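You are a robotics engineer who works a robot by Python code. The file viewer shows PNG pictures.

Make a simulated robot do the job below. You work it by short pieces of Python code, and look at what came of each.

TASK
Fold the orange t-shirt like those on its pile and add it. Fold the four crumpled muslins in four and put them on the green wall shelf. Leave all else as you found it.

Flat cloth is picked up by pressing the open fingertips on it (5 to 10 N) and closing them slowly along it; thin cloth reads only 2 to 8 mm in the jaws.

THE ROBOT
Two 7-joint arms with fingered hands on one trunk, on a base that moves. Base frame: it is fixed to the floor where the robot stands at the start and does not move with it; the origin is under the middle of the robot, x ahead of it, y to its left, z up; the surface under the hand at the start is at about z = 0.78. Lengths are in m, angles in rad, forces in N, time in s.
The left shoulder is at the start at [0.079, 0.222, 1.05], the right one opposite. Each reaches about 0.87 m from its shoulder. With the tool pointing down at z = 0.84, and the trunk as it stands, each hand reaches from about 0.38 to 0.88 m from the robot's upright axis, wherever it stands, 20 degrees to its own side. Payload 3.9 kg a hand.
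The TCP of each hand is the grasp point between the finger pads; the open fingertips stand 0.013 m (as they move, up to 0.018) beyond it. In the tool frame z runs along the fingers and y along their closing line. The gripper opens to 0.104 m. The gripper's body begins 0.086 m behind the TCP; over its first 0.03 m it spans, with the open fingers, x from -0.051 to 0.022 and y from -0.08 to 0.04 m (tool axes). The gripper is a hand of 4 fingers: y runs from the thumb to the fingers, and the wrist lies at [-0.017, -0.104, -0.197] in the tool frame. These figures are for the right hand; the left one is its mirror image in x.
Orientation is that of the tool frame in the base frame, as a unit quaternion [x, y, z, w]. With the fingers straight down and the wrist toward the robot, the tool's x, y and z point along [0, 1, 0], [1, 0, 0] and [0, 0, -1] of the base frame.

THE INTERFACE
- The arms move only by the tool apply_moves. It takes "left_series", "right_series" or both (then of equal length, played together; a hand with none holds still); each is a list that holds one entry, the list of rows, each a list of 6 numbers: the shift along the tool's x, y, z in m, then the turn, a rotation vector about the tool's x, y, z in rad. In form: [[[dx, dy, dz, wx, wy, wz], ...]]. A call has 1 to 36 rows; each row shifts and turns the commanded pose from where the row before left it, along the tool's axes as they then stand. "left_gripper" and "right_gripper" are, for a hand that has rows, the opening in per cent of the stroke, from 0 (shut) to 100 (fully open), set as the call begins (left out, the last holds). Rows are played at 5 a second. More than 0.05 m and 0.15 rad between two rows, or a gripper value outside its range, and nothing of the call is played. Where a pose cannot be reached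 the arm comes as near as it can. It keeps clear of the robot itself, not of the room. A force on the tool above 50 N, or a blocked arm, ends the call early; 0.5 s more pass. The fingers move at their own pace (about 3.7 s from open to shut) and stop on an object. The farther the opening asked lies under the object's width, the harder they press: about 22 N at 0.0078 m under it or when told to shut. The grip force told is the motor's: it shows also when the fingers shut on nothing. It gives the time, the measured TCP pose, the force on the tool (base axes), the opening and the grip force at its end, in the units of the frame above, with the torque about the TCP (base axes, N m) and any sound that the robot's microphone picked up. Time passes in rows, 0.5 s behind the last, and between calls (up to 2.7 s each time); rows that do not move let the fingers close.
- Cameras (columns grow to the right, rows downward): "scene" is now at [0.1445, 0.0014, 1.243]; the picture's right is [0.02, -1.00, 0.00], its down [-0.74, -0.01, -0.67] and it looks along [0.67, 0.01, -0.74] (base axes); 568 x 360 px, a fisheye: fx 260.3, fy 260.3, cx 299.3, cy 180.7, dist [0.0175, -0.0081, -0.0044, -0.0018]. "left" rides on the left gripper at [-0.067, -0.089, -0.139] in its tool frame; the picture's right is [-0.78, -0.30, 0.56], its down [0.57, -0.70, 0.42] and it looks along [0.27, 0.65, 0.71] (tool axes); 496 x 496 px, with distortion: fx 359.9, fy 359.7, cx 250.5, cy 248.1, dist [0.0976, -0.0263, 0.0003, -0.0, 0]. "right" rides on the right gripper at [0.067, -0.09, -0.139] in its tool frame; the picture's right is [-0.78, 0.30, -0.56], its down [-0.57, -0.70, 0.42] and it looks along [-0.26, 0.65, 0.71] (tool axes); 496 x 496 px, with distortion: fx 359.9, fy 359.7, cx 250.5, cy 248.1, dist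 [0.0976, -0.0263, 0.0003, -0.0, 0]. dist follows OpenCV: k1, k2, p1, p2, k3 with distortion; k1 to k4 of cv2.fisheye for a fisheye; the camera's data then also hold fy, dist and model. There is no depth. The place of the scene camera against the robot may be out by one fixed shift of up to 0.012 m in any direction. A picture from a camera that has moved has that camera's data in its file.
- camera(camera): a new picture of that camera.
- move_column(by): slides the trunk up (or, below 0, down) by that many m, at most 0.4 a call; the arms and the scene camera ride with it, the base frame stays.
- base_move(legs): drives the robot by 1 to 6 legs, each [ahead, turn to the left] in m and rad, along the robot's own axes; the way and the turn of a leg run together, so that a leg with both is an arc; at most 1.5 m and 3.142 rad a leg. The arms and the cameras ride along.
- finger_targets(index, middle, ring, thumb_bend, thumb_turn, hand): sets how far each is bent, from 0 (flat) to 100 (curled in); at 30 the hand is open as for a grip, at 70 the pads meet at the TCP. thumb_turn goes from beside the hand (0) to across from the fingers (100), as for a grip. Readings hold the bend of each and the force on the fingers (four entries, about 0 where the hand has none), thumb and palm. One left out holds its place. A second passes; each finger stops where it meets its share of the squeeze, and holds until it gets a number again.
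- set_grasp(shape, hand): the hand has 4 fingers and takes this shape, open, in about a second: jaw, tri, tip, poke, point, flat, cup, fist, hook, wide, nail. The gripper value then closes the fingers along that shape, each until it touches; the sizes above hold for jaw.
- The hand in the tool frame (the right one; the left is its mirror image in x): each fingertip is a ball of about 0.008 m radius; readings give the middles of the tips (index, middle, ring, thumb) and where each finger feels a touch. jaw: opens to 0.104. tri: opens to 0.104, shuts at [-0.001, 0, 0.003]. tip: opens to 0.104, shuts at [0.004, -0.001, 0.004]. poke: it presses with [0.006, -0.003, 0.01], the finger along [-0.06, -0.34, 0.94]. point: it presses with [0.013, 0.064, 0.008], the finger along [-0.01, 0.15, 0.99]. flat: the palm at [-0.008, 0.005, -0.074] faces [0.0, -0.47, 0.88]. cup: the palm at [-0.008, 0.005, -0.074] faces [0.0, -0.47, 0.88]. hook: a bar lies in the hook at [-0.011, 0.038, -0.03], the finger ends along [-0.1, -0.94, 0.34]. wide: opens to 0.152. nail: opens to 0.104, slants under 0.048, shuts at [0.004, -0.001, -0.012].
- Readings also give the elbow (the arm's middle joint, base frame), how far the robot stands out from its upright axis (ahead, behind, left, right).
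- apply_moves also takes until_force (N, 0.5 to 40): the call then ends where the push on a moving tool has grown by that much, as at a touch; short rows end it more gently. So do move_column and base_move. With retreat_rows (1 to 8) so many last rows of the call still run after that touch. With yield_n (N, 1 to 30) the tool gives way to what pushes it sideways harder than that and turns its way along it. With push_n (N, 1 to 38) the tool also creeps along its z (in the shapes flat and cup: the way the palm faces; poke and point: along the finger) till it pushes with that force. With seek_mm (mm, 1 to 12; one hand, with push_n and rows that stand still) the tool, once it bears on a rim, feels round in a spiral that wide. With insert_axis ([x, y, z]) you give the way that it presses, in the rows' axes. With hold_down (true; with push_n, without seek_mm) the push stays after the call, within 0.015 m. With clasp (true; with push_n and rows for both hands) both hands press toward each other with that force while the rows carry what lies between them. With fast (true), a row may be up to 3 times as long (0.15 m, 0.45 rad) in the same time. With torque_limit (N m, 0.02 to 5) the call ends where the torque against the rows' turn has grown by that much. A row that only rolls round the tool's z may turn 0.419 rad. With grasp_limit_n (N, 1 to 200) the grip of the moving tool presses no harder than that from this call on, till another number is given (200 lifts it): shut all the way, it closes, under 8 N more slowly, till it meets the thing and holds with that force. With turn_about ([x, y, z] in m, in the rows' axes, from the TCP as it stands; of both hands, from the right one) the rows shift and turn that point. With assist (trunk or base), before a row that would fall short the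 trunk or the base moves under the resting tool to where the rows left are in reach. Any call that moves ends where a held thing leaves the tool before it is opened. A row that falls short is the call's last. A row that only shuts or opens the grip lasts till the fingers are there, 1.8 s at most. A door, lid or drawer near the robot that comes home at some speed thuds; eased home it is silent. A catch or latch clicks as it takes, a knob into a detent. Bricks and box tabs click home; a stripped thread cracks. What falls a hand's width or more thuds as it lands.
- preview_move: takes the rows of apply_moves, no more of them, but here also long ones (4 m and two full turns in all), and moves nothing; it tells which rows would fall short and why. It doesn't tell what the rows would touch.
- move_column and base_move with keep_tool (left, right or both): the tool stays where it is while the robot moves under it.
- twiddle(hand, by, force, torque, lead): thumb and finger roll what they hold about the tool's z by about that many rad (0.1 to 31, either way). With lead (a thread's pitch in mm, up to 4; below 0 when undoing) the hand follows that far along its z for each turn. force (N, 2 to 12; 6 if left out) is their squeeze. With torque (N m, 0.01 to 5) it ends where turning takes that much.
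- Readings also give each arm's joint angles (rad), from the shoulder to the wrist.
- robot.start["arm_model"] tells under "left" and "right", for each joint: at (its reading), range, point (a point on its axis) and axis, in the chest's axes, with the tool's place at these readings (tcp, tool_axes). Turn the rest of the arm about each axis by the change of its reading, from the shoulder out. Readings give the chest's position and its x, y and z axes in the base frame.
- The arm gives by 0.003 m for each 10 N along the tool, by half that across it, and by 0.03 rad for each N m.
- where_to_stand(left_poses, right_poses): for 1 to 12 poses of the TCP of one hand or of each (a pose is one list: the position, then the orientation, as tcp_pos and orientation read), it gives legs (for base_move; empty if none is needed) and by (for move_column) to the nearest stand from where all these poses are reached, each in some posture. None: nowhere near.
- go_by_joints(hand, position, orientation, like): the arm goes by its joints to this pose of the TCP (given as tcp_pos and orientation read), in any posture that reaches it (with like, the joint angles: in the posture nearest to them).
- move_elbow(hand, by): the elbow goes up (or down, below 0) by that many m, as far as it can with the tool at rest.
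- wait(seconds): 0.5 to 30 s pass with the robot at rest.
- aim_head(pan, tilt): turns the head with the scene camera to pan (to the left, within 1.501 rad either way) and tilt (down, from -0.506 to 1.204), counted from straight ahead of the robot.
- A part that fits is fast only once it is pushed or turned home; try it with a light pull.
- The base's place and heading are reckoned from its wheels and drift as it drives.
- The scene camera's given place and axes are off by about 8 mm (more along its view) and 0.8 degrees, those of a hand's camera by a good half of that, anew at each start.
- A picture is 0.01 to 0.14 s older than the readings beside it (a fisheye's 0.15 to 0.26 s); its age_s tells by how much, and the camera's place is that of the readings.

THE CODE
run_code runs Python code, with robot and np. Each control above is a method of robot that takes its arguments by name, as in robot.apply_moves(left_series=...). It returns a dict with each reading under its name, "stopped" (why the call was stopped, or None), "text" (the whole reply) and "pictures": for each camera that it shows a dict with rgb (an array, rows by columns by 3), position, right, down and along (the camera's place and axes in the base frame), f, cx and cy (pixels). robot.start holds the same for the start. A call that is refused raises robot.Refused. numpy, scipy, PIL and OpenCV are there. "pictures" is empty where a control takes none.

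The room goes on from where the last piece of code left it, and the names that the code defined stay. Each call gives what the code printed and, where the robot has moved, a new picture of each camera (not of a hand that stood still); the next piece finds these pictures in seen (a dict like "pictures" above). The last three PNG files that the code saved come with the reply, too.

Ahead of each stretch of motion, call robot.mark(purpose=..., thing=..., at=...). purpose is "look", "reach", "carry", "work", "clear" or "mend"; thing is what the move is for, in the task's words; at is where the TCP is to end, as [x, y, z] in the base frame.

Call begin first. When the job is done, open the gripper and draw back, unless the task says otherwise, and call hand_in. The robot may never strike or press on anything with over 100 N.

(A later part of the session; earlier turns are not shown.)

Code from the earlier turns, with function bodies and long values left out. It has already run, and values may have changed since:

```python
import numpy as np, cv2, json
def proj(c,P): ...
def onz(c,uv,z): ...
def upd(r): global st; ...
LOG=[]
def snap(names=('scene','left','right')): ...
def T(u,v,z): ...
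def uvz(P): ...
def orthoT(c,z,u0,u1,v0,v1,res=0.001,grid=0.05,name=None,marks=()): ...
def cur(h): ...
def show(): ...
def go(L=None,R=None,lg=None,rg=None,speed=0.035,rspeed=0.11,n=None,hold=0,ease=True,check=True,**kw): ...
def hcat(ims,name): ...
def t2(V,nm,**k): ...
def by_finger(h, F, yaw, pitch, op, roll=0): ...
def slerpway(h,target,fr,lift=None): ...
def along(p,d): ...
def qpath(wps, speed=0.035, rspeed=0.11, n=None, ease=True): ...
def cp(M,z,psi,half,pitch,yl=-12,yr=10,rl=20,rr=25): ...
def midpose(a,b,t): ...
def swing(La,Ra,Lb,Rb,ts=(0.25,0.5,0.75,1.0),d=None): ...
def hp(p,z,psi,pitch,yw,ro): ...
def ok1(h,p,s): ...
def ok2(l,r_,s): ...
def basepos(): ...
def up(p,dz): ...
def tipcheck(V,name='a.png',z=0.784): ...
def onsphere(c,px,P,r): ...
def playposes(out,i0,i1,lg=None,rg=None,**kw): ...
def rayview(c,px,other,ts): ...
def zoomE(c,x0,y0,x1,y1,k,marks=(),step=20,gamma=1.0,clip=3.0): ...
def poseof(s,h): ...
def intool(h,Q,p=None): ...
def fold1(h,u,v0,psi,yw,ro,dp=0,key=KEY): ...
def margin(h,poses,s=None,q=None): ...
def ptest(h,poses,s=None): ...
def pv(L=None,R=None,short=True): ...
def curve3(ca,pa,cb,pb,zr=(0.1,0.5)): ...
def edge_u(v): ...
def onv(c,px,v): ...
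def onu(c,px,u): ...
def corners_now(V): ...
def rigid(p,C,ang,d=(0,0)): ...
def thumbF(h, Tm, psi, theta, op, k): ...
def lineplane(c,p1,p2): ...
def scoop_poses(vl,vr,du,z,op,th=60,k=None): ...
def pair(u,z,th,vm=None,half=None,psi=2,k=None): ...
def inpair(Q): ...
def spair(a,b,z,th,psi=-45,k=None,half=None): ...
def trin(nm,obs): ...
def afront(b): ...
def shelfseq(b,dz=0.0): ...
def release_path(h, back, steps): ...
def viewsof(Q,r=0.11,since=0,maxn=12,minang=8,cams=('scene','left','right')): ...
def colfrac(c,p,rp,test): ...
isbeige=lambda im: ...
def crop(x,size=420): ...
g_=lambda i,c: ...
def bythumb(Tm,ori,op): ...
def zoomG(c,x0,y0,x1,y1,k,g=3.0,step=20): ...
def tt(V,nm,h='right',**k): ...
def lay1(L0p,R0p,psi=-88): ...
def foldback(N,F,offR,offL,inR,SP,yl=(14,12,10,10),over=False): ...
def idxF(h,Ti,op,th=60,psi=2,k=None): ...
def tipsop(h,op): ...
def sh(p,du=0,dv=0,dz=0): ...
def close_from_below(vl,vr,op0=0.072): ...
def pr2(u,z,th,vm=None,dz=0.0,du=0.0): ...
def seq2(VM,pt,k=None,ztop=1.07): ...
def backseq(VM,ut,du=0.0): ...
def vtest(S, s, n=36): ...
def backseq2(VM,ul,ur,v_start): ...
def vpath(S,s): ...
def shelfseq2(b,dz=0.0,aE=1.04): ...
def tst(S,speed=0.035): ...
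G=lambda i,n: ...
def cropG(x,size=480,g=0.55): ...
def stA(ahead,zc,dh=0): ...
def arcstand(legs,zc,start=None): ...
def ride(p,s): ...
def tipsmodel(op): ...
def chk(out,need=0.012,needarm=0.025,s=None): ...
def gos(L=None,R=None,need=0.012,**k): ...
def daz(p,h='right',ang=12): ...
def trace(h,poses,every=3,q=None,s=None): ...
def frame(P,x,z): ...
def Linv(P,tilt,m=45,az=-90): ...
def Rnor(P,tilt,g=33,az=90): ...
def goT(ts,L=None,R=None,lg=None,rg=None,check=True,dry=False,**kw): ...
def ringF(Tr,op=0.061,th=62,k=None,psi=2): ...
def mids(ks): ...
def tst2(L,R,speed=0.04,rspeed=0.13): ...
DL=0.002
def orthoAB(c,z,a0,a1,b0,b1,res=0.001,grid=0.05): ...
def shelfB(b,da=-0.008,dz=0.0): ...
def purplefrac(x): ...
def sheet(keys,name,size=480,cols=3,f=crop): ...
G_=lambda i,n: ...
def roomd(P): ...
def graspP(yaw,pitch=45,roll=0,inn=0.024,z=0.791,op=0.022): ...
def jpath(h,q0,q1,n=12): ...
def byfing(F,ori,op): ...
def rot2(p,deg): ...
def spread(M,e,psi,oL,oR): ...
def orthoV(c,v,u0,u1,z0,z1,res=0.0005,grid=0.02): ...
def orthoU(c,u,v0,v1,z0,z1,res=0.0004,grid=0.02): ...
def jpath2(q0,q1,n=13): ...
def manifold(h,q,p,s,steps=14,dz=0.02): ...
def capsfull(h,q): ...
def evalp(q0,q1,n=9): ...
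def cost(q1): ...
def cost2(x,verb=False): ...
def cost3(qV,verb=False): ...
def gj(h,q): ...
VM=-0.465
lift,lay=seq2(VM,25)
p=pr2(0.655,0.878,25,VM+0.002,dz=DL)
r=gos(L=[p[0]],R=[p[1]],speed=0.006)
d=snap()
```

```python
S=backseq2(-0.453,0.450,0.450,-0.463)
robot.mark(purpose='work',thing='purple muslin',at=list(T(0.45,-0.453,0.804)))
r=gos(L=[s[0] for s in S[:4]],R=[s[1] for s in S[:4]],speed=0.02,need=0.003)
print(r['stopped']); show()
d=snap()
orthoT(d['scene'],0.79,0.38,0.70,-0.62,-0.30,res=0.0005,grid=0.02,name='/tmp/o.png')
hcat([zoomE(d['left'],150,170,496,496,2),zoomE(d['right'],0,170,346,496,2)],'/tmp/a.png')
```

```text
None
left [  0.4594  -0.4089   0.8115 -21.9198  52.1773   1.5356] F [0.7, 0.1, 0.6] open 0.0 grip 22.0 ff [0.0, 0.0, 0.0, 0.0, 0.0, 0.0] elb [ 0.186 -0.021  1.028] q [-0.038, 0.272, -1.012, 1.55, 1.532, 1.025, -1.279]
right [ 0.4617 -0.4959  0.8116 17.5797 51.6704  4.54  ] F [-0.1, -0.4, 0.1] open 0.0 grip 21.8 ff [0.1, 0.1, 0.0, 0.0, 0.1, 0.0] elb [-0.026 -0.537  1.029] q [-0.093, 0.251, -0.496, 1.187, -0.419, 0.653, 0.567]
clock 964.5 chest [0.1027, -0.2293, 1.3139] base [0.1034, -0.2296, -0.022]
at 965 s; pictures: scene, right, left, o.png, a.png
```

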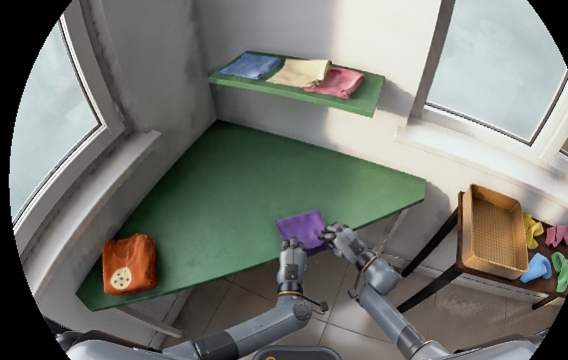

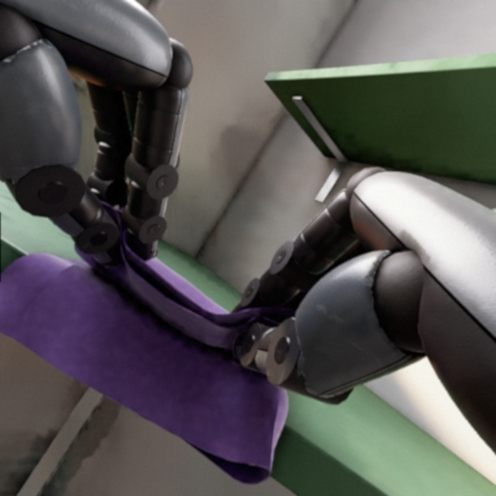

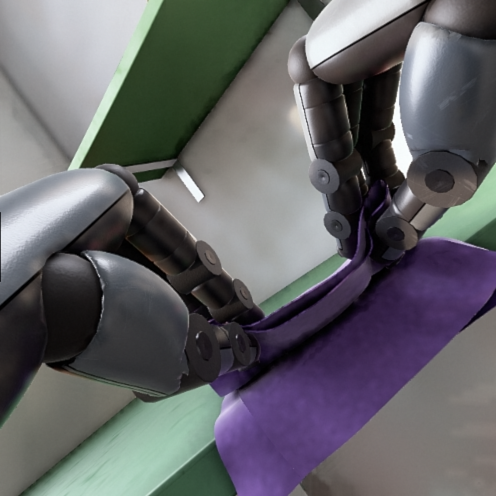

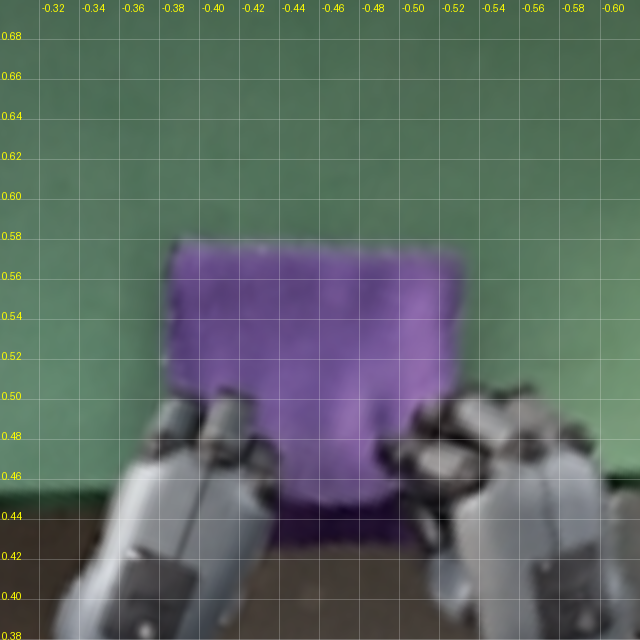

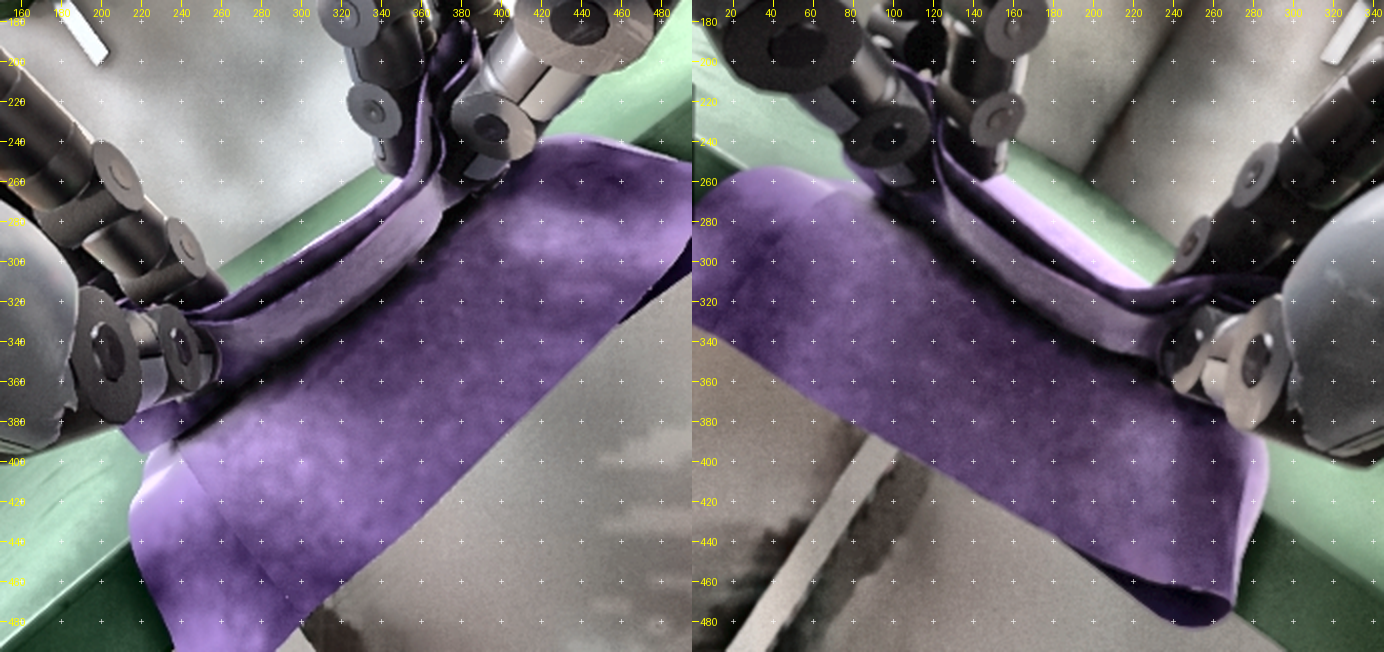

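```python
sl=[proj(d['scene'],T(u_,v_,0.79)) for u_,v_ in((0.4265,-0.38),(0.427,-0.44),(0.4275,-0.47),(0.429,-0.505),(0.43,-0.53))]
for Q,e in curve3(d['right'],[(10,338),(80,382),(140,417),(200,447),(240,461),(268,468)],d['scene'],sl,zr=(0.1,0.35)): print('R',np.round(Q,4),round(e,1))
for Q,e in curve3(d['left'],[(290,490),(350,440),(400,388),(460,330),(493,292)],d['scene'],sl,zr=(0.1,0.35)): print('L',np.round(Q,4),round(e,1))
print('left edge',np.round(onu(d['left'],(216,438),0.457),4),np.round(onu(d['left'],(237,495),0.45),4),'inner layer',np.round(onu(d['left'],(300,478),0.448),4), np.round(onu(d['left'],(262,425),0.452),4))
print('right edge',np.round(onu(d['right'],(284,425),0.461),4))
```

```text
R [ 0.4427 -0.4036  0.7489] 0.0
R [ 0.4423 -0.4419  0.7507] 0.0
R [ 0.4415 -0.4733  0.7539] 0.0
R [ 0.4409 -0.5022  0.7589] 0.0
R [ 0.4393 -0.5192  0.7647] 0.0
R [ 0.4378 -0.5299  0.7698] 0.0
L [ 0.4422 -0.3924  0.7498] 0.0
L [ 0.4428 -0.4238  0.7496] 0.0
L [ 0.4411 -0.4535  0.754 ] 0.0
L [ 0.4407 -0.4893  0.7579] 0.0
L [ 0.4397 -0.5106  0.7626] 0.0
left edge [ 0.457  -0.3755  0.7793] [ 0.45   -0.3719  0.758 ] inner layer [ 0.448  -0.3975  0.7481] [ 0.452  -0.3961  0.7729]
right edge [ 0.461  -0.5318  0.7806]
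at 965 s; pictures: none, as the robot has not moved
```

```python
p=pr2(0.4455,0.803,53,-0.4535,dz=DL*0.5,du=-0.008)
print(np.round(p,4))
r=gos(L=[p[0]],R=[p[1]],speed=0.006,need=0.0); print(r['stopped']); show()
d=snap()
orthoT(d['scene'],0.79,0.38,0.70,-0.62,-0.30,res=0.0005,grid=0.02,name='/tmp/o.png')
hcat([zoomE(d['left'],150,170,496,496,2),zoomE(d['right'],0,170,346,496,2)],'/tmp/a.png')
```

```text
[[  0.4399  -0.409    0.8025 -23.4162  54.7819   3.6531]
 [  0.4511  -0.498    0.8035  18.7395  54.7912   3.4404]]
None
left [  0.4405  -0.4091   0.802  -23.2184  54.5704   3.4336] F [0.7, 0.2, 0.4] open 0.0 grip 22.2 ff [0.0, 0.0, 0.0, 0.0, 0.0, 0.1] elb [ 0.179 -0.03   1.026] q [-0.045, 0.237, -1.065, 1.471, 1.445, 1.101, -1.222]
right [ 0.4504 -0.4982  0.8036 18.5243 54.986   3.7267] F [-0.1, 0.1, 0.5] open 0.0 grip 21.9 ff [0.0, 0.1, 0.0, 0.0, 0.1, 0.0] elb [-0.024 -0.533  1.028] q [-0.094, 0.232, -0.48, 1.115, -0.389, 0.766, 0.503]
clock 966.2 chest [0.1028, -0.2293, 1.3139] base [0.1035, -0.2296, -0.022]
at 966 s; pictures: scene, right, left, o.png, a.png
```

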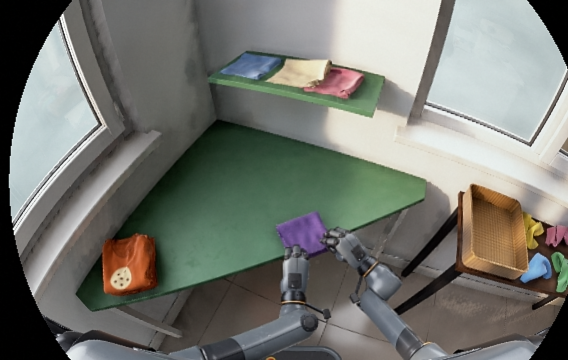

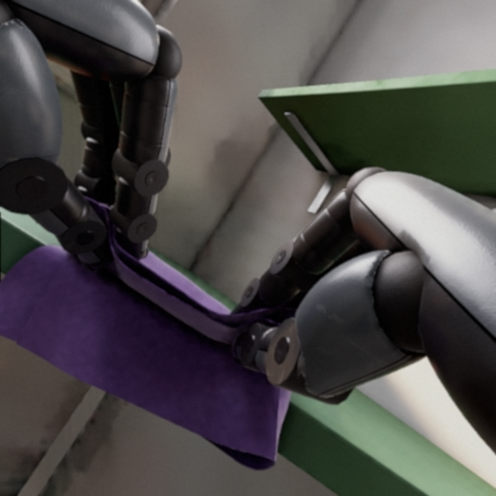

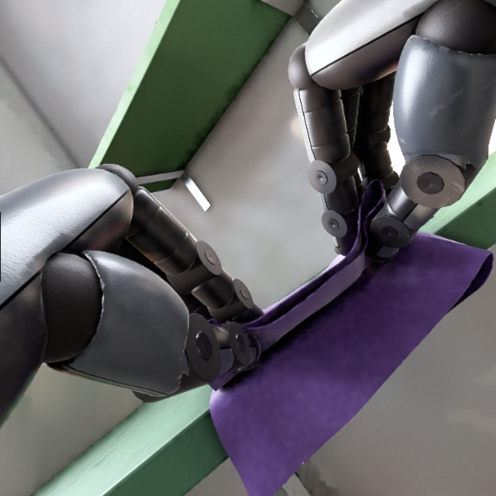

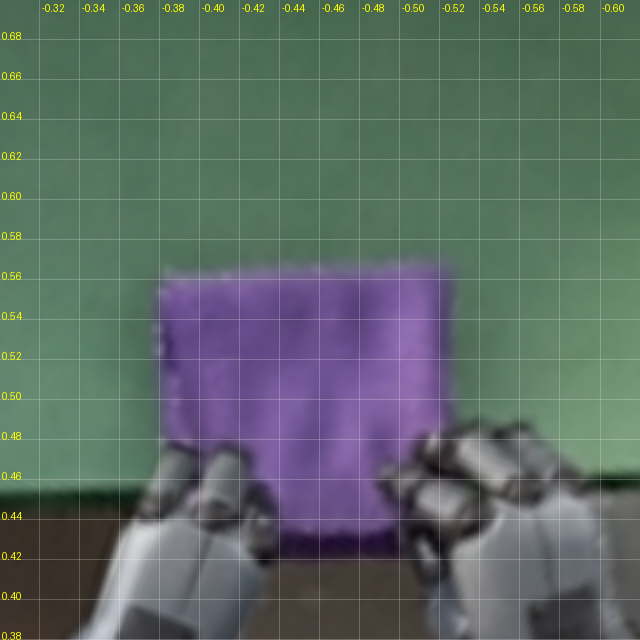

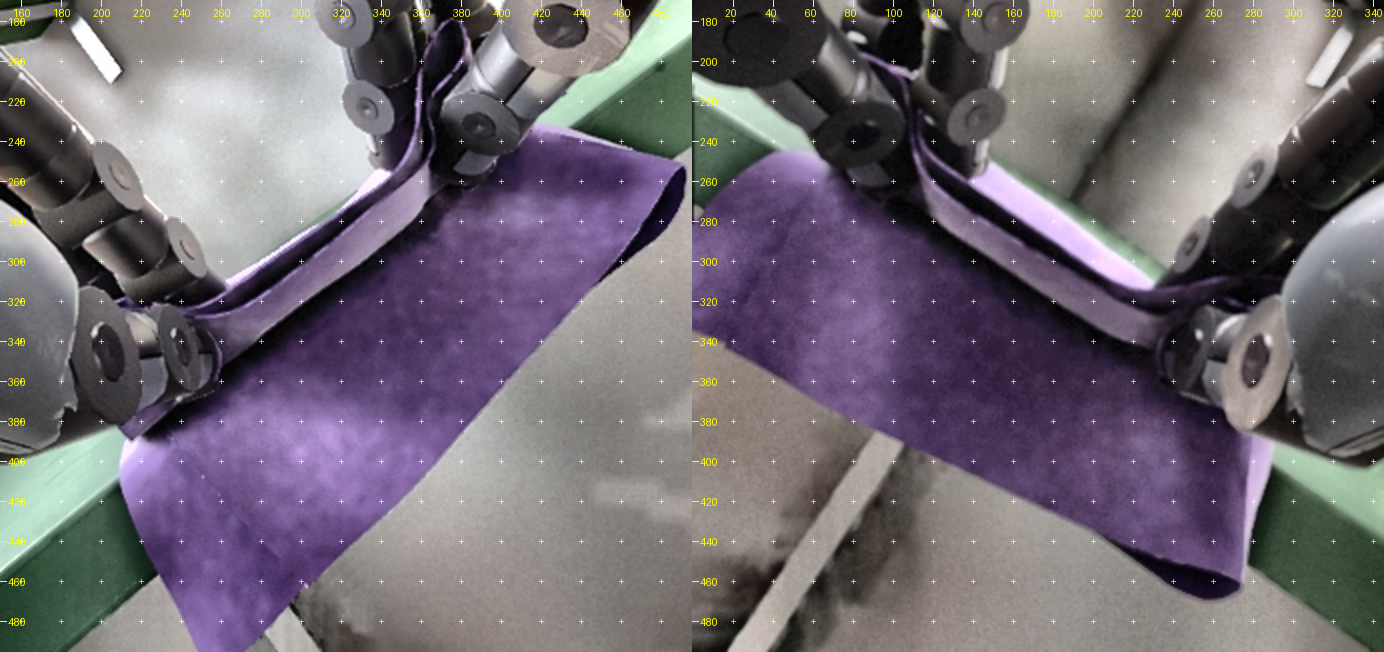

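```python
sl=[proj(d['scene'],T(u_,v_,0.79)) for u_,v_ in((0.4195,-0.38),(0.4205,-0.44),(0.421,-0.47),(0.422,-0.505),(0.424,-0.53))]
for Q,e in curve3(d['right'],[(10,341),(80,379),(140,408),(200,435),(240,449),(273,460)],d['scene'],sl,zr=(0.1,0.35)): print('R',np.round(Q,4),round(e,1))
for Q,e in curve3(d['left'],[(275,492),(310,456),(360,414),(400,368),(450,312),(488,255)],d['scene'],sl,zr=(0.1,0.35)): print('L',np.round(Q,4),round(e,1))
t2(d,'right corner',right=(273,462),left=(490,254))
t2(d,'inner left corner',right=(18,345),left=(300,463))
```

```text
R [ 0.4398 -0.4033  0.7375] 0.0
R [ 0.439  -0.4413  0.7414] 0.0
R [ 0.4376 -0.4722  0.7465] 0.0
R [ 0.4361 -0.5013  0.7526] 0.0
R [ 0.4347 -0.5189  0.7581] 0.0
R [ 0.4342 -0.5329  0.7625] 0.0
L [ 0.4389 -0.3843  0.7372] 0.6
L [ 0.4393 -0.4053  0.7391] 0.0
L [ 0.4396 -0.4344  0.7394] 0.0
L [ 0.4379 -0.4616  0.7448] 0.0
L [ 0.4363 -0.4959  0.7514] 0.0
L [ 0.4336 -0.5257  0.7623] 0.0
right corner [ 0.4501 -0.5369  0.7571] [[np.float64(0.2), np.float64(-1.0)], [np.float64(0.9), np.float64(0.4)]]
inner left corner [ 0.46   -0.3975  0.7301] [[np.float64(1.3), np.float64(-2.2)], [np.float64(2.0), np.float64(1.8)]]
at 966 s; pictures: none, as the robot has not moved
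```

```python
robot.mark(purpose='mend',thing='purple muslin',at=list(T(0.49,-0.498,0.80)))
p0=pr2(0.456,0.812,48,-0.4535,dz=DL*0.5,du=-0.006); p1=pr2(0.474,0.812,41,-0.4535,dz=DL*0.5,du=-0.003); p2=pr2(0.476,0.796,39,-0.4535,dz=DL*0.5,du=-0.003)
r=go(L=[p0[0],p1[0],p2[0]],R=[p0[1],p1[1],p2[1]],speed=0.005,ease=False,until_force=2.5)
print(r['stopped']); show(); d=snap()
orthoT(d['scene'],0.79,0.38,0.70,-0.62,-0.30,res=0.0005,grid=0.02,name='/tmp/o.png')
for px in[(250,496),]: pass
```

```text
STOPPED: stopped in row 11 (right hand): the force on the tool changed by as much as was asked; the commanded pose now lies on the row's line, as far along as the tool got
stopped in row 11 (right hand): the force on the tool changed by as much as was asked; the commanded pose now lies on the row's line, as far along as the tool got
left [  0.4721  -0.4086   0.7995 -17.1828  41.999   -4.4467] F [0.7, 0.1, 2.0] open 0.0 grip 22.6 ff [0.1, 0.0, 0.0, 0.0, 0.0, 0.0] elb [ 0.182 -0.016  1.029] q [-0.066, 0.274, -0.883, 1.63, 1.782, 0.862, -1.419]
right [ 0.4796 -0.4965  0.7995 14.7686 41.4491  8.6746] F [-0.1, 0.4, 1.3] open 0.0 grip 22.0 ff [0.0, 0.1, 0.0, 0.0, 0.1, 0.0] elb [-0.01  -0.564  1.035] q [-0.01, 0.33, -0.593, 1.216, -0.449, 0.436, 0.766]
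clock 969.3 chest [0.1022, -0.2293, 1.3138] base [0.1034, -0.2296, -0.022]
at 970 s; pictures: scene, right, left, o.png
```

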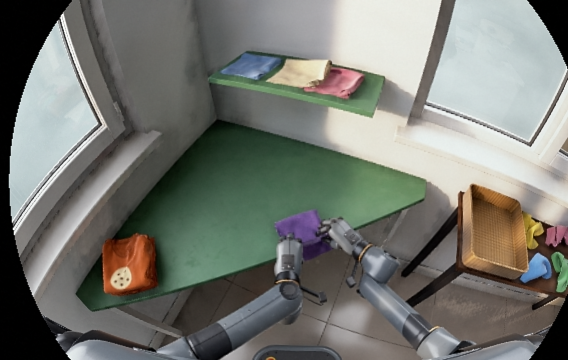

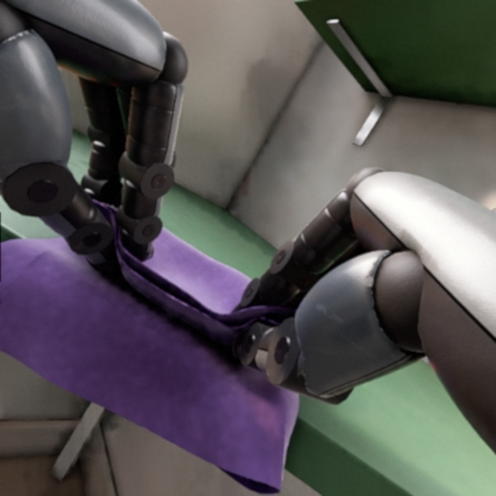

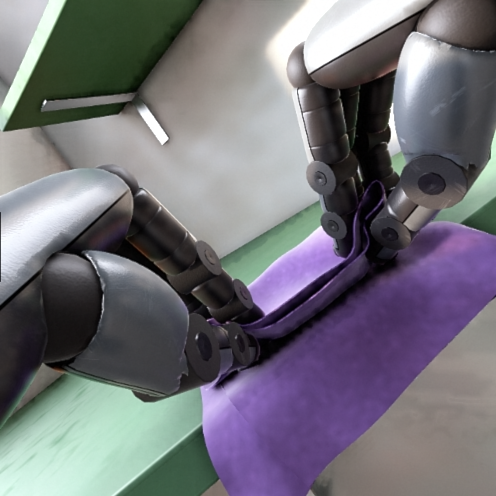

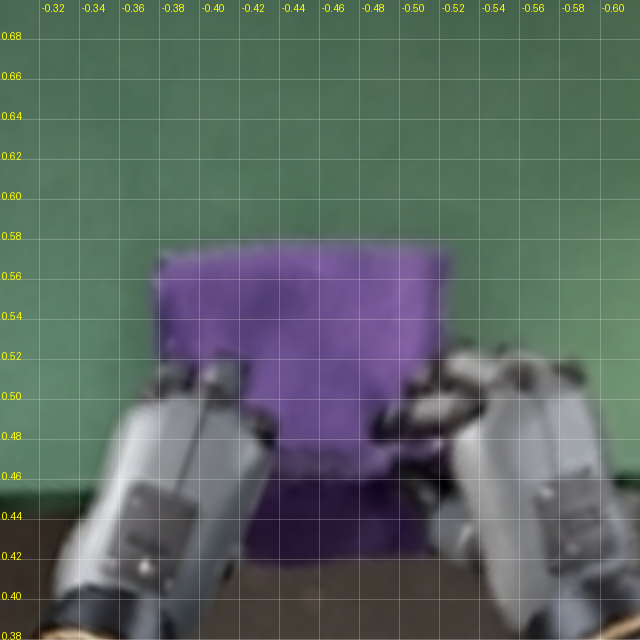

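```python
cl,cr=np.array(cur('left')),np.array(cur('right'))
L=[sh(cl,0.004,0,-0.0008),sh(cl,0.016,-0.0005,-0.001),sh(cl,0.031,-0.001,-0.001)]
R=[sh(cr,0.002,0,-0.0012),sh(cr,0.010,0,-0.0014),sh(cr,0.019,0,-0.0014)]
r=goT([0.4,1.1,2.0],L=L,R=R,until_force=12)
print(r['stopped']); show()
d=snap()
orthoT(d['scene'],0.79,0.38,0.70,-0.62,-0.30,res=0.0005,grid=0.02,name='/tmp/o.png')
a_=orthoT(d['left'],0.785,0.40,0.60,-0.58,-0.34,res=0.0004,grid=0.02)
b_=orthoT(d['right'],0.785,0.40,0.60,-0.58,-0.34,res=0.0004,grid=0.02)
hcat([a_,b_],'/tmp/c.png')
```

```text
None
left [  0.5028  -0.4096   0.7994 -17.2357  42.1038  -4.5191] F [0.2, -1.3, 2.3] open 0.0 grip 21.8 ff [0.0, 0.1, 0.0, 0.0, 0.0, 0.0] elb [ 0.198 -0.023  1.029] q [-0.012, 0.271, -0.836, 1.583, 1.822, 0.815, -1.421]
right [ 0.4987 -0.4983  0.7993 14.7686 41.4491  8.6746] F [-1.3, 0.1, 4.9] open 0.0 grip 21.7 ff [0.0, 0.0, 0.1, 0.0, 0.0, 0.0] elb [ 0.009 -0.564  1.035] q [0.049, 0.307, -0.599, 1.15, -0.433, 0.442, 0.766]
clock 972.1 chest [0.1017, -0.2295, 1.3138] base [0.1034, -0.2296, -0.022]
at 972 s; pictures: scene, right, left, o.png, c.png
```

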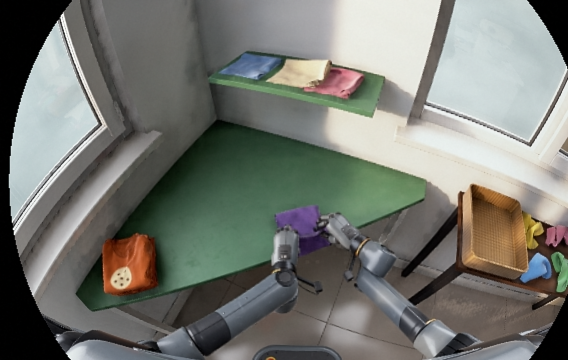

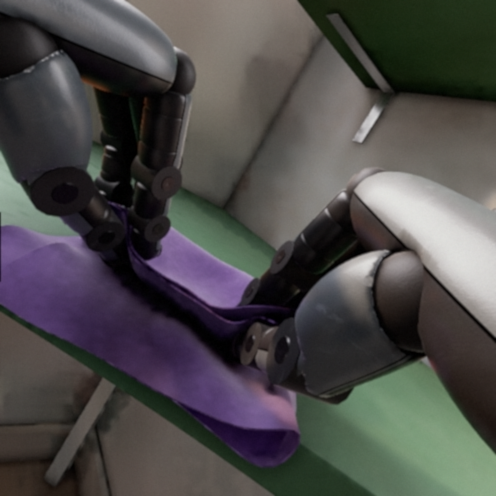

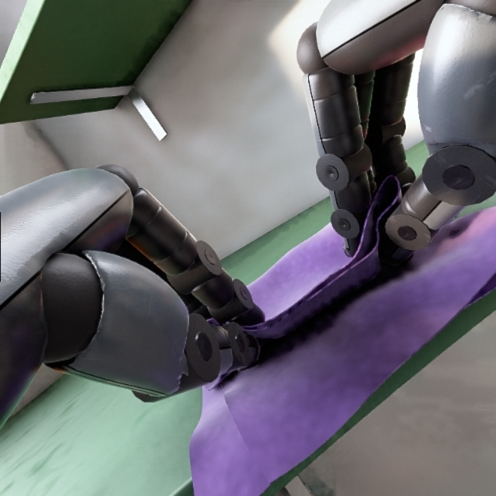

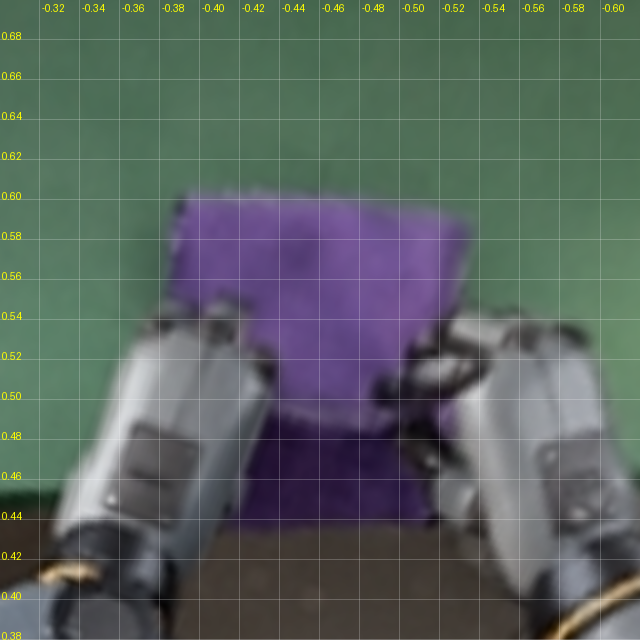

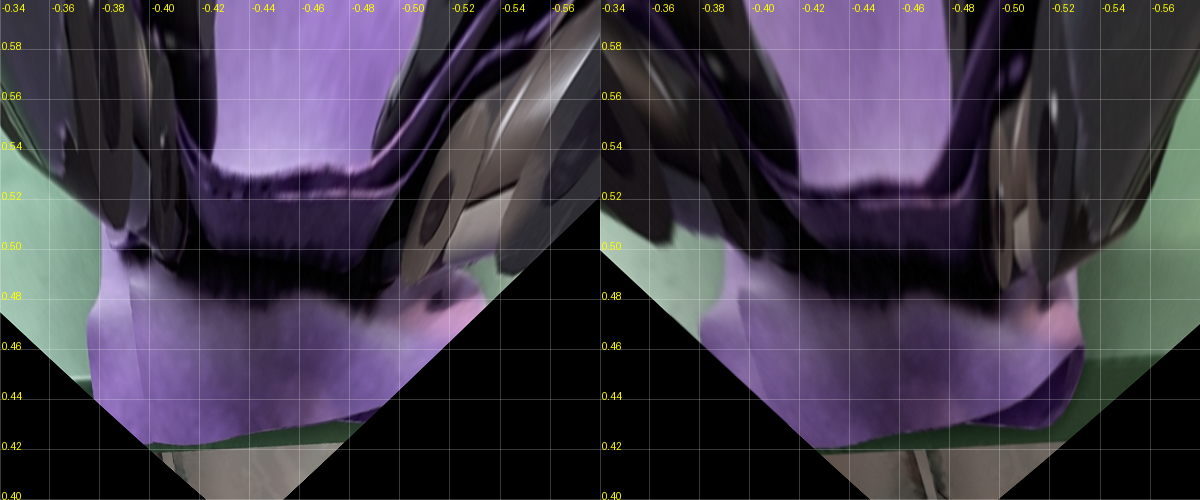

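```python
P=[pr2(0.497,0.812,42,-0.4535,dz=DL*0.5,du=0.002),pr2(0.482,0.832,45,-0.453,dz=DL*0.5,du=-0.001),pr2(0.465,0.828,50,-0.4525,dz=DL*0.5,du=-0.002),pr2(0.457,0.812,52,-0.452,dz=DL*0.5,du=-0.002)]
robot.mark(purpose='work',thing='purple muslin',at=list(T(0.457,-0.497,0.803)))
r=goT([0.4,1.0,1.6,2.2],L=[p[0] for p in P],R=[p[1] for p in P])
print(r['stopped']); show()
d=snap()
orthoT(d['scene'],0.79,0.38,0.70,-0.62,-0.30,res=0.0005,grid=0.02,name='/tmp/o.png')
hcat([zoomE(d['left'],150,170,496,496,2),zoomE(d['right'],0,170,346,496,2)],'/tmp/a.png')
```

```text
None
left [  0.4551  -0.4081   0.81   -23.2162  53.772    3.4939] F [0.8, 0.2, 0.3] open 0.0 grip 22.0 ff [0.0, 0.0, 0.0, 0.0, 0.0, 0.1] elb [ 0.178 -0.026  1.027] q [-0.058, 0.246, -1.011, 1.515, 1.459, 1.038, -1.255]
right [ 0.4595 -0.496   0.8102 18.0266 53.4894  4.0979] F [0.2, 0.0, 0.1] open 0.0 grip 22.2 ff [0.1, 0.1, 0.0, 0.0, 0.1, 0.1] elb [-0.024 -0.536  1.029] q [-0.089, 0.243, -0.494, 1.159, -0.394, 0.7, 0.531]
clock 974.9 chest [0.1027, -0.2292, 1.3136] base [0.1034, -0.2296, -0.022]
at 975 s; pictures: scene, right, left, o.png, a.png
```

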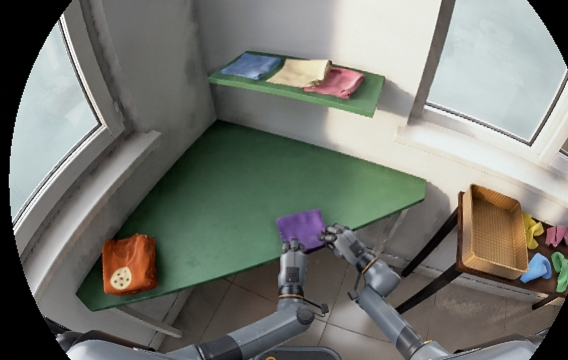

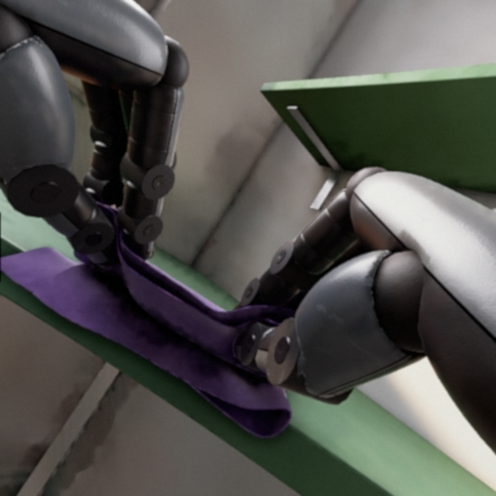

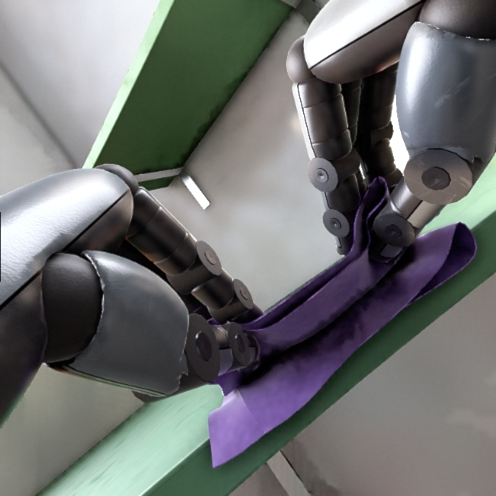

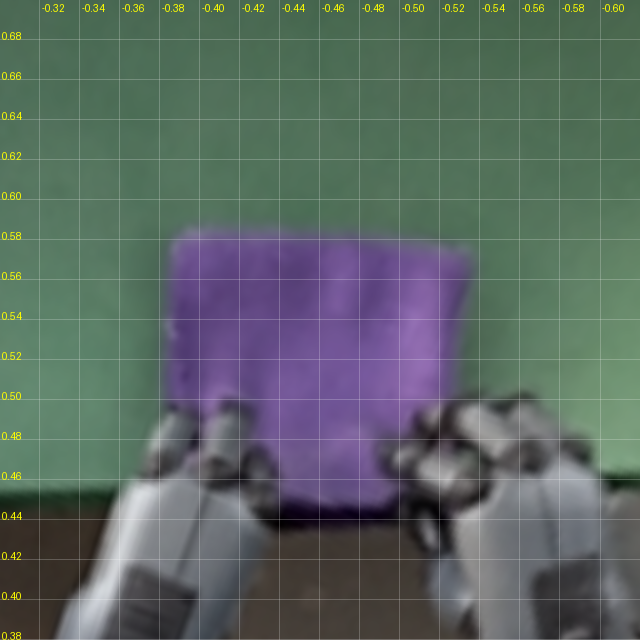

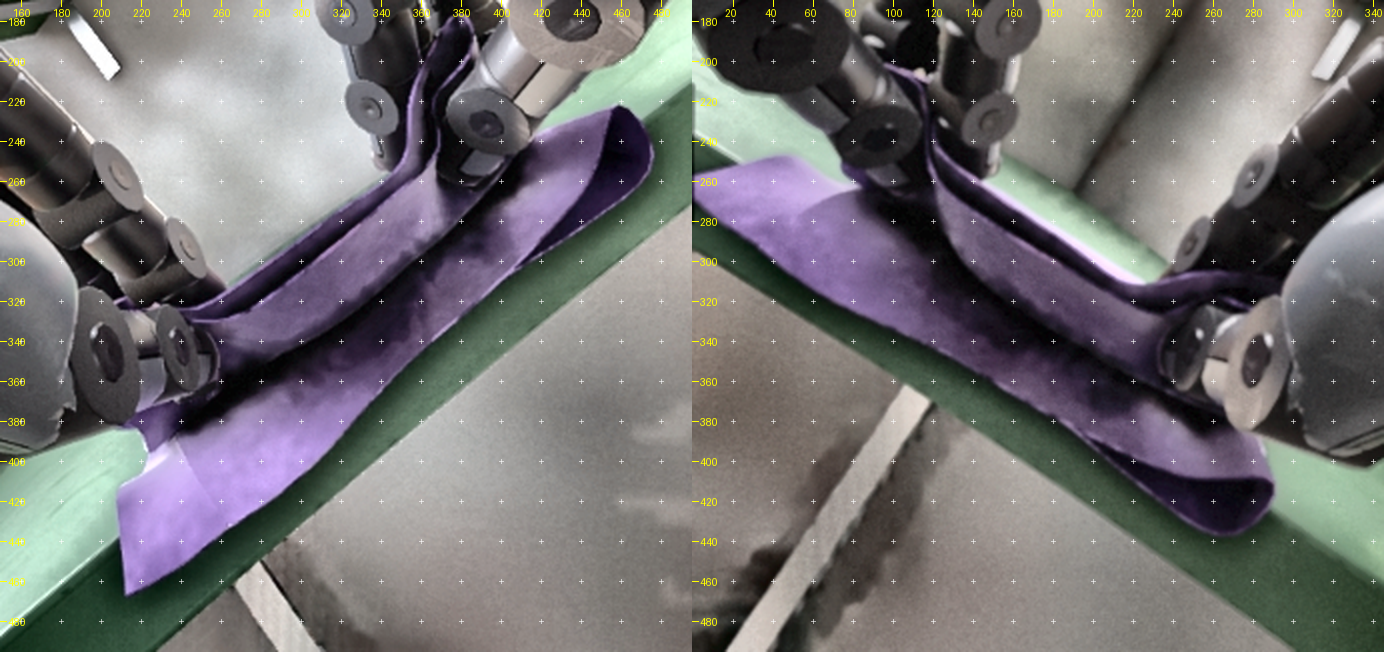

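```python
p=pr2(0.452,0.802,53,-0.452,dz=DL*0.5,du=-0.003)
tl=along(p[0],[0,-0.009,0.002]); tr=along(p[1],[0,-0.009,0.002]); print(np.round(tl[:3],4),np.round(tr[:3],4))
r=gos(L=[p[0]],R=[p[1]],speed=0.005,need=0.0); print(r['stopped'])
vl,vr=-0.412,-0.502
steps=((-0.016,0.794,0.009,54),(-0.033,0.794,0.026,56),(-0.053,0.783,0.043,58),(-0.057,0.762,0.052,60),(-0.040,0.748,0.056,60),(-0.016,0.748,0.056,60))
w=[0,0.1,0.5,0.9,1,1]
S=[scoop_poses(tl[1]+(vl-tl[1])*k,tr[1]+(vr-tr[1])*k,du,z,op,th) for k,(du,z,op,th) in zip(w,steps)]
ts=[0.4,1,1.6,2,2.4,2.8]
out=goT(ts,L=[s[0] for s in S],R=[s[1] for s in S],dry=True); print(chk(out,0.0))
robot.mark(purpose='reach',thing='purple muslin',at=list(T(*S[-1][1][:3])))
r=goT(ts,L=[s[0] for s in S],R=[s[1] for s in S],lg=54,rg=54)
print(r['stopped']); show()
d=snap()
orthoT(d['scene'],0.79,0.38,0.70,-0.62,-0.30,res=0.0005,grid=0.02,name='/tmp/o.png')
hcat([zoomE(d['left'],150,120,496,496,2),zoomE(d['right'],0,120,346,496,2)],'/tmp/a.png')
```

```text
[ 0.4457 -0.406   0.793 ] [ 0.4516 -0.4975  0.794 ]
None
['every row is in reach']
[]
None
left [  0.457   -0.4203   0.781  -29.0334  61.1262  10.0642] F [0.8, 0.1, 0.5] open 0.055 grip 0.1 ff [0.0, 0.0, 0.0, 0.0, 0.0, 0.1] elb [ 0.194 -0.076  1.025] q [0.061, 0.11, -1.1, 1.138, 1.3, 1.222, -1.049]
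right [ 0.4611 -0.4958  0.7811 21.3106 61.2852  0.3926] F [0.3, -0.4, -0.2] open 0.0571 grip 0.1 ff [0.1, 0.0, 0.0, 0.0, 0.0, 0.1] elb [ 0.024 -0.524  1.027] q [0.04, 0.143, -0.478, 0.798, -0.281, 1.011, 0.342]
clock 982.6 chest [0.1025, -0.2294, 1.3135] base [0.1034, -0.2296, -0.022]
at 983 s; pictures: scene, right, left, o.png, a.png
```

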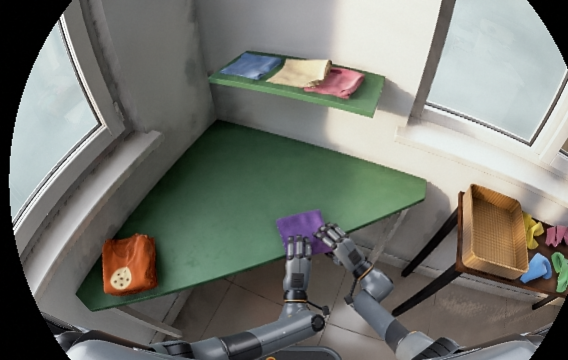

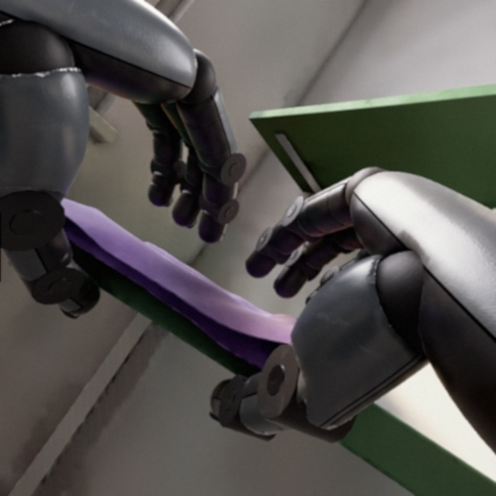

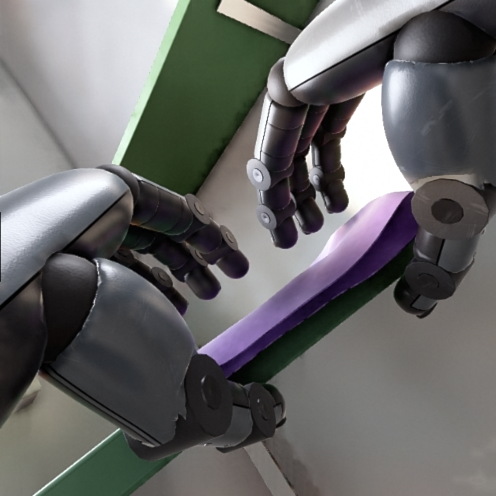

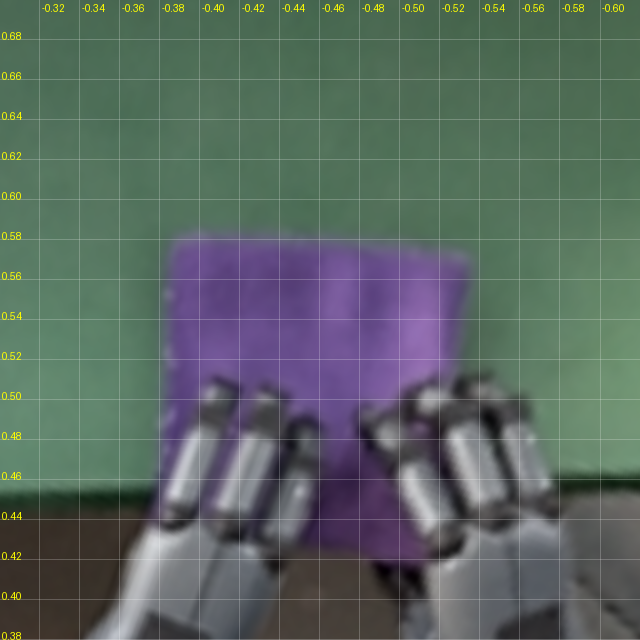

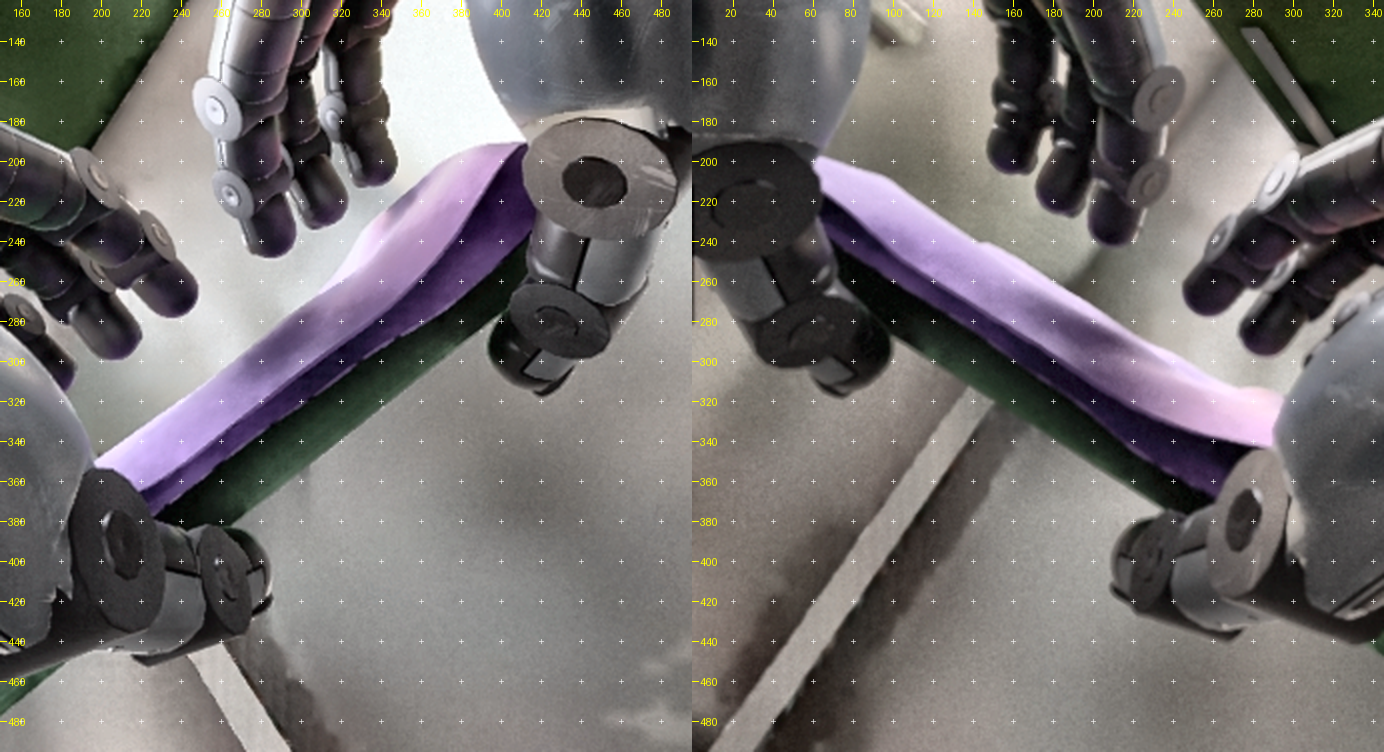

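```python
d=snap()
sl=[proj(d['scene'],T(u_,v_,0.79)) for u_,v_ in((0.434,-0.38),(0.429,-0.43),(0.425,-0.462),(0.422,-0.48),(0.416,-0.51),(0.413,-0.53))]
for Q,e in curve3(d['left'],[(220,362),(260,332),(300,301),(350,257),(385,218),(408,194)],d['scene'],sl,zr=(0.1,0.35)): print('top L',np.round(Q,4),round(e,1))
for Q,e in curve3(d['right'],[(66,219),(110,250),(160,280),(200,308),(240,331),(288,342)],d['scene'],sl,zr=(0.1,0.35)): print('top R',np.round(Q,4),round(e,1))
for px in[(228,376),(280,336),(330,298),(380,264),(412,236)]: print('lower',np.round(onu(d['left'],px,0.44),4))
zoomE(d['scene'],270,195,350,265,10,step=10).save('/tmp/b.png')
prev=LOG[-3]
t2(prev,'lower right loop bottom',left=(474,255),right=(272,436))
t2(prev,'lower right loop top',left=(456,223),right=(280,409))
for z in(0.78,0.775,0.77): print('lower left corner',np.round(uvz(onz(prev['left'],np.array([[213,467.]]),z)[0]),4))
```

```text
top L [ 0.4378 -0.4096  0.7736] 0.0
top L [ 0.4358 -0.4305  0.7732] 0.0
top L [ 0.4332 -0.4518  0.7733] 0.0
top L [ 0.4284 -0.4791  0.7752] 0.0
top L [ 0.423  -0.4989  0.7791] 0.0
top L [ 0.4196 -0.511   0.7811] 0.0
top R [ 0.4387 -0.3941  0.7752] 0.0
top R [ 0.4367 -0.4204  0.7739] 0.0
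top R [ 0.4331 -0.4482  0.7746] 0.0
top R [ 0.4305 -0.4702  0.7738] 0.0
top R [ 0.4265 -0.4898  0.7748] 0.0
top R [ 0.4203 -0.508   0.7813] 0.0
lower [ 0.44   -0.4089  0.7671]
lower [ 0.44   -0.4364  0.767 ]
lower [ 0.44   -0.4638  0.767 ]
lower [ 0.44   -0.4908  0.7658]
lower [ 0.44   -0.5101  0.7673]
lower right loop bottom [ 0.4697 -0.5318  0.7684] [[np.float64(-1.5), np.float64(-0.9)], [np.float64(-0.6), np.float64(1.8)]]
lower right loop top [ 0.4492 -0.5242  0.7883] [[np.float64(2.4), np.float64(1.7)], [np.float64(1.1), np.float64(-2.8)]]
lower left corner [ 0.416  -0.3785  0.78  ]
lower left corner [ 0.4334 -0.373   0.775 ]
lower left corner [ 0.4509 -0.3675  0.77  ]
at 983 s; pictures: b.png
```

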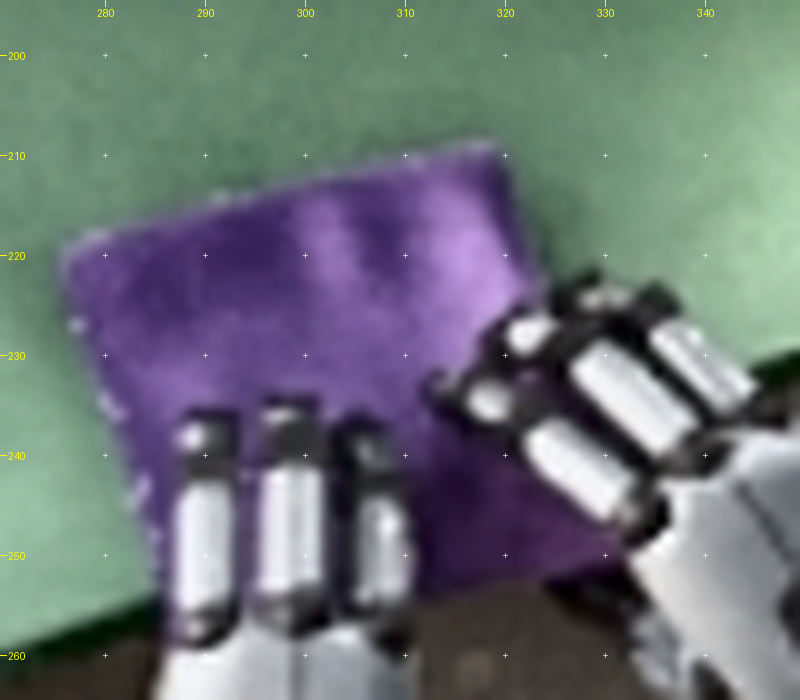

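```python
steps=((-0.007,0.746,0.056),(-0.0095,0.755,0.056),(-0.0105,0.765,0.056),(-0.0112,0.774,0.056))
S=[scoop_poses(vl,vr,du,z,op,60) for du,z,op in steps]
r=goT([0.4,0.8,1.2,1.6],L=[s[0] for s in S],R=[s[1] for s in S],until_force=5)
print(r['stopped']); show()
d=snap()
hcat([zoomE(d['left'],150,120,496,496,2),zoomE(d['right'],0,120,346,496,2)],'/tmp/a.png')
```

```text
None
left [  0.4611  -0.4201   0.8083 -29.1582  61.0766  10.1289] F [0.9, 0.2, 0.2] open 0.0553 grip 0.1 ff [0.0, 0.0, 0.0, 0.0, 0.1, 0.0] elb [ 0.193 -0.054  1.025] q [0.03, 0.178, -1.082, 1.312, 1.332, 1.175, -1.147]
right [ 0.4654 -0.4954  0.8069 22.7699 61.2656 -1.3639] F [0.2, -0.6, 0.0] open 0.0571 grip 0.0 ff [0.0, 0.1, 0.0, 0.0, 0.1, 0.1] elb [ 0.003 -0.527  1.026] q [-0.021, 0.176, -0.471, 0.97, -0.321, 0.915, 0.382]
clock 984.8 chest [0.1025, -0.2291, 1.3133] base [0.1034, -0.2296, -0.022]
at 985 s; pictures: scene, right, left, a.png
```

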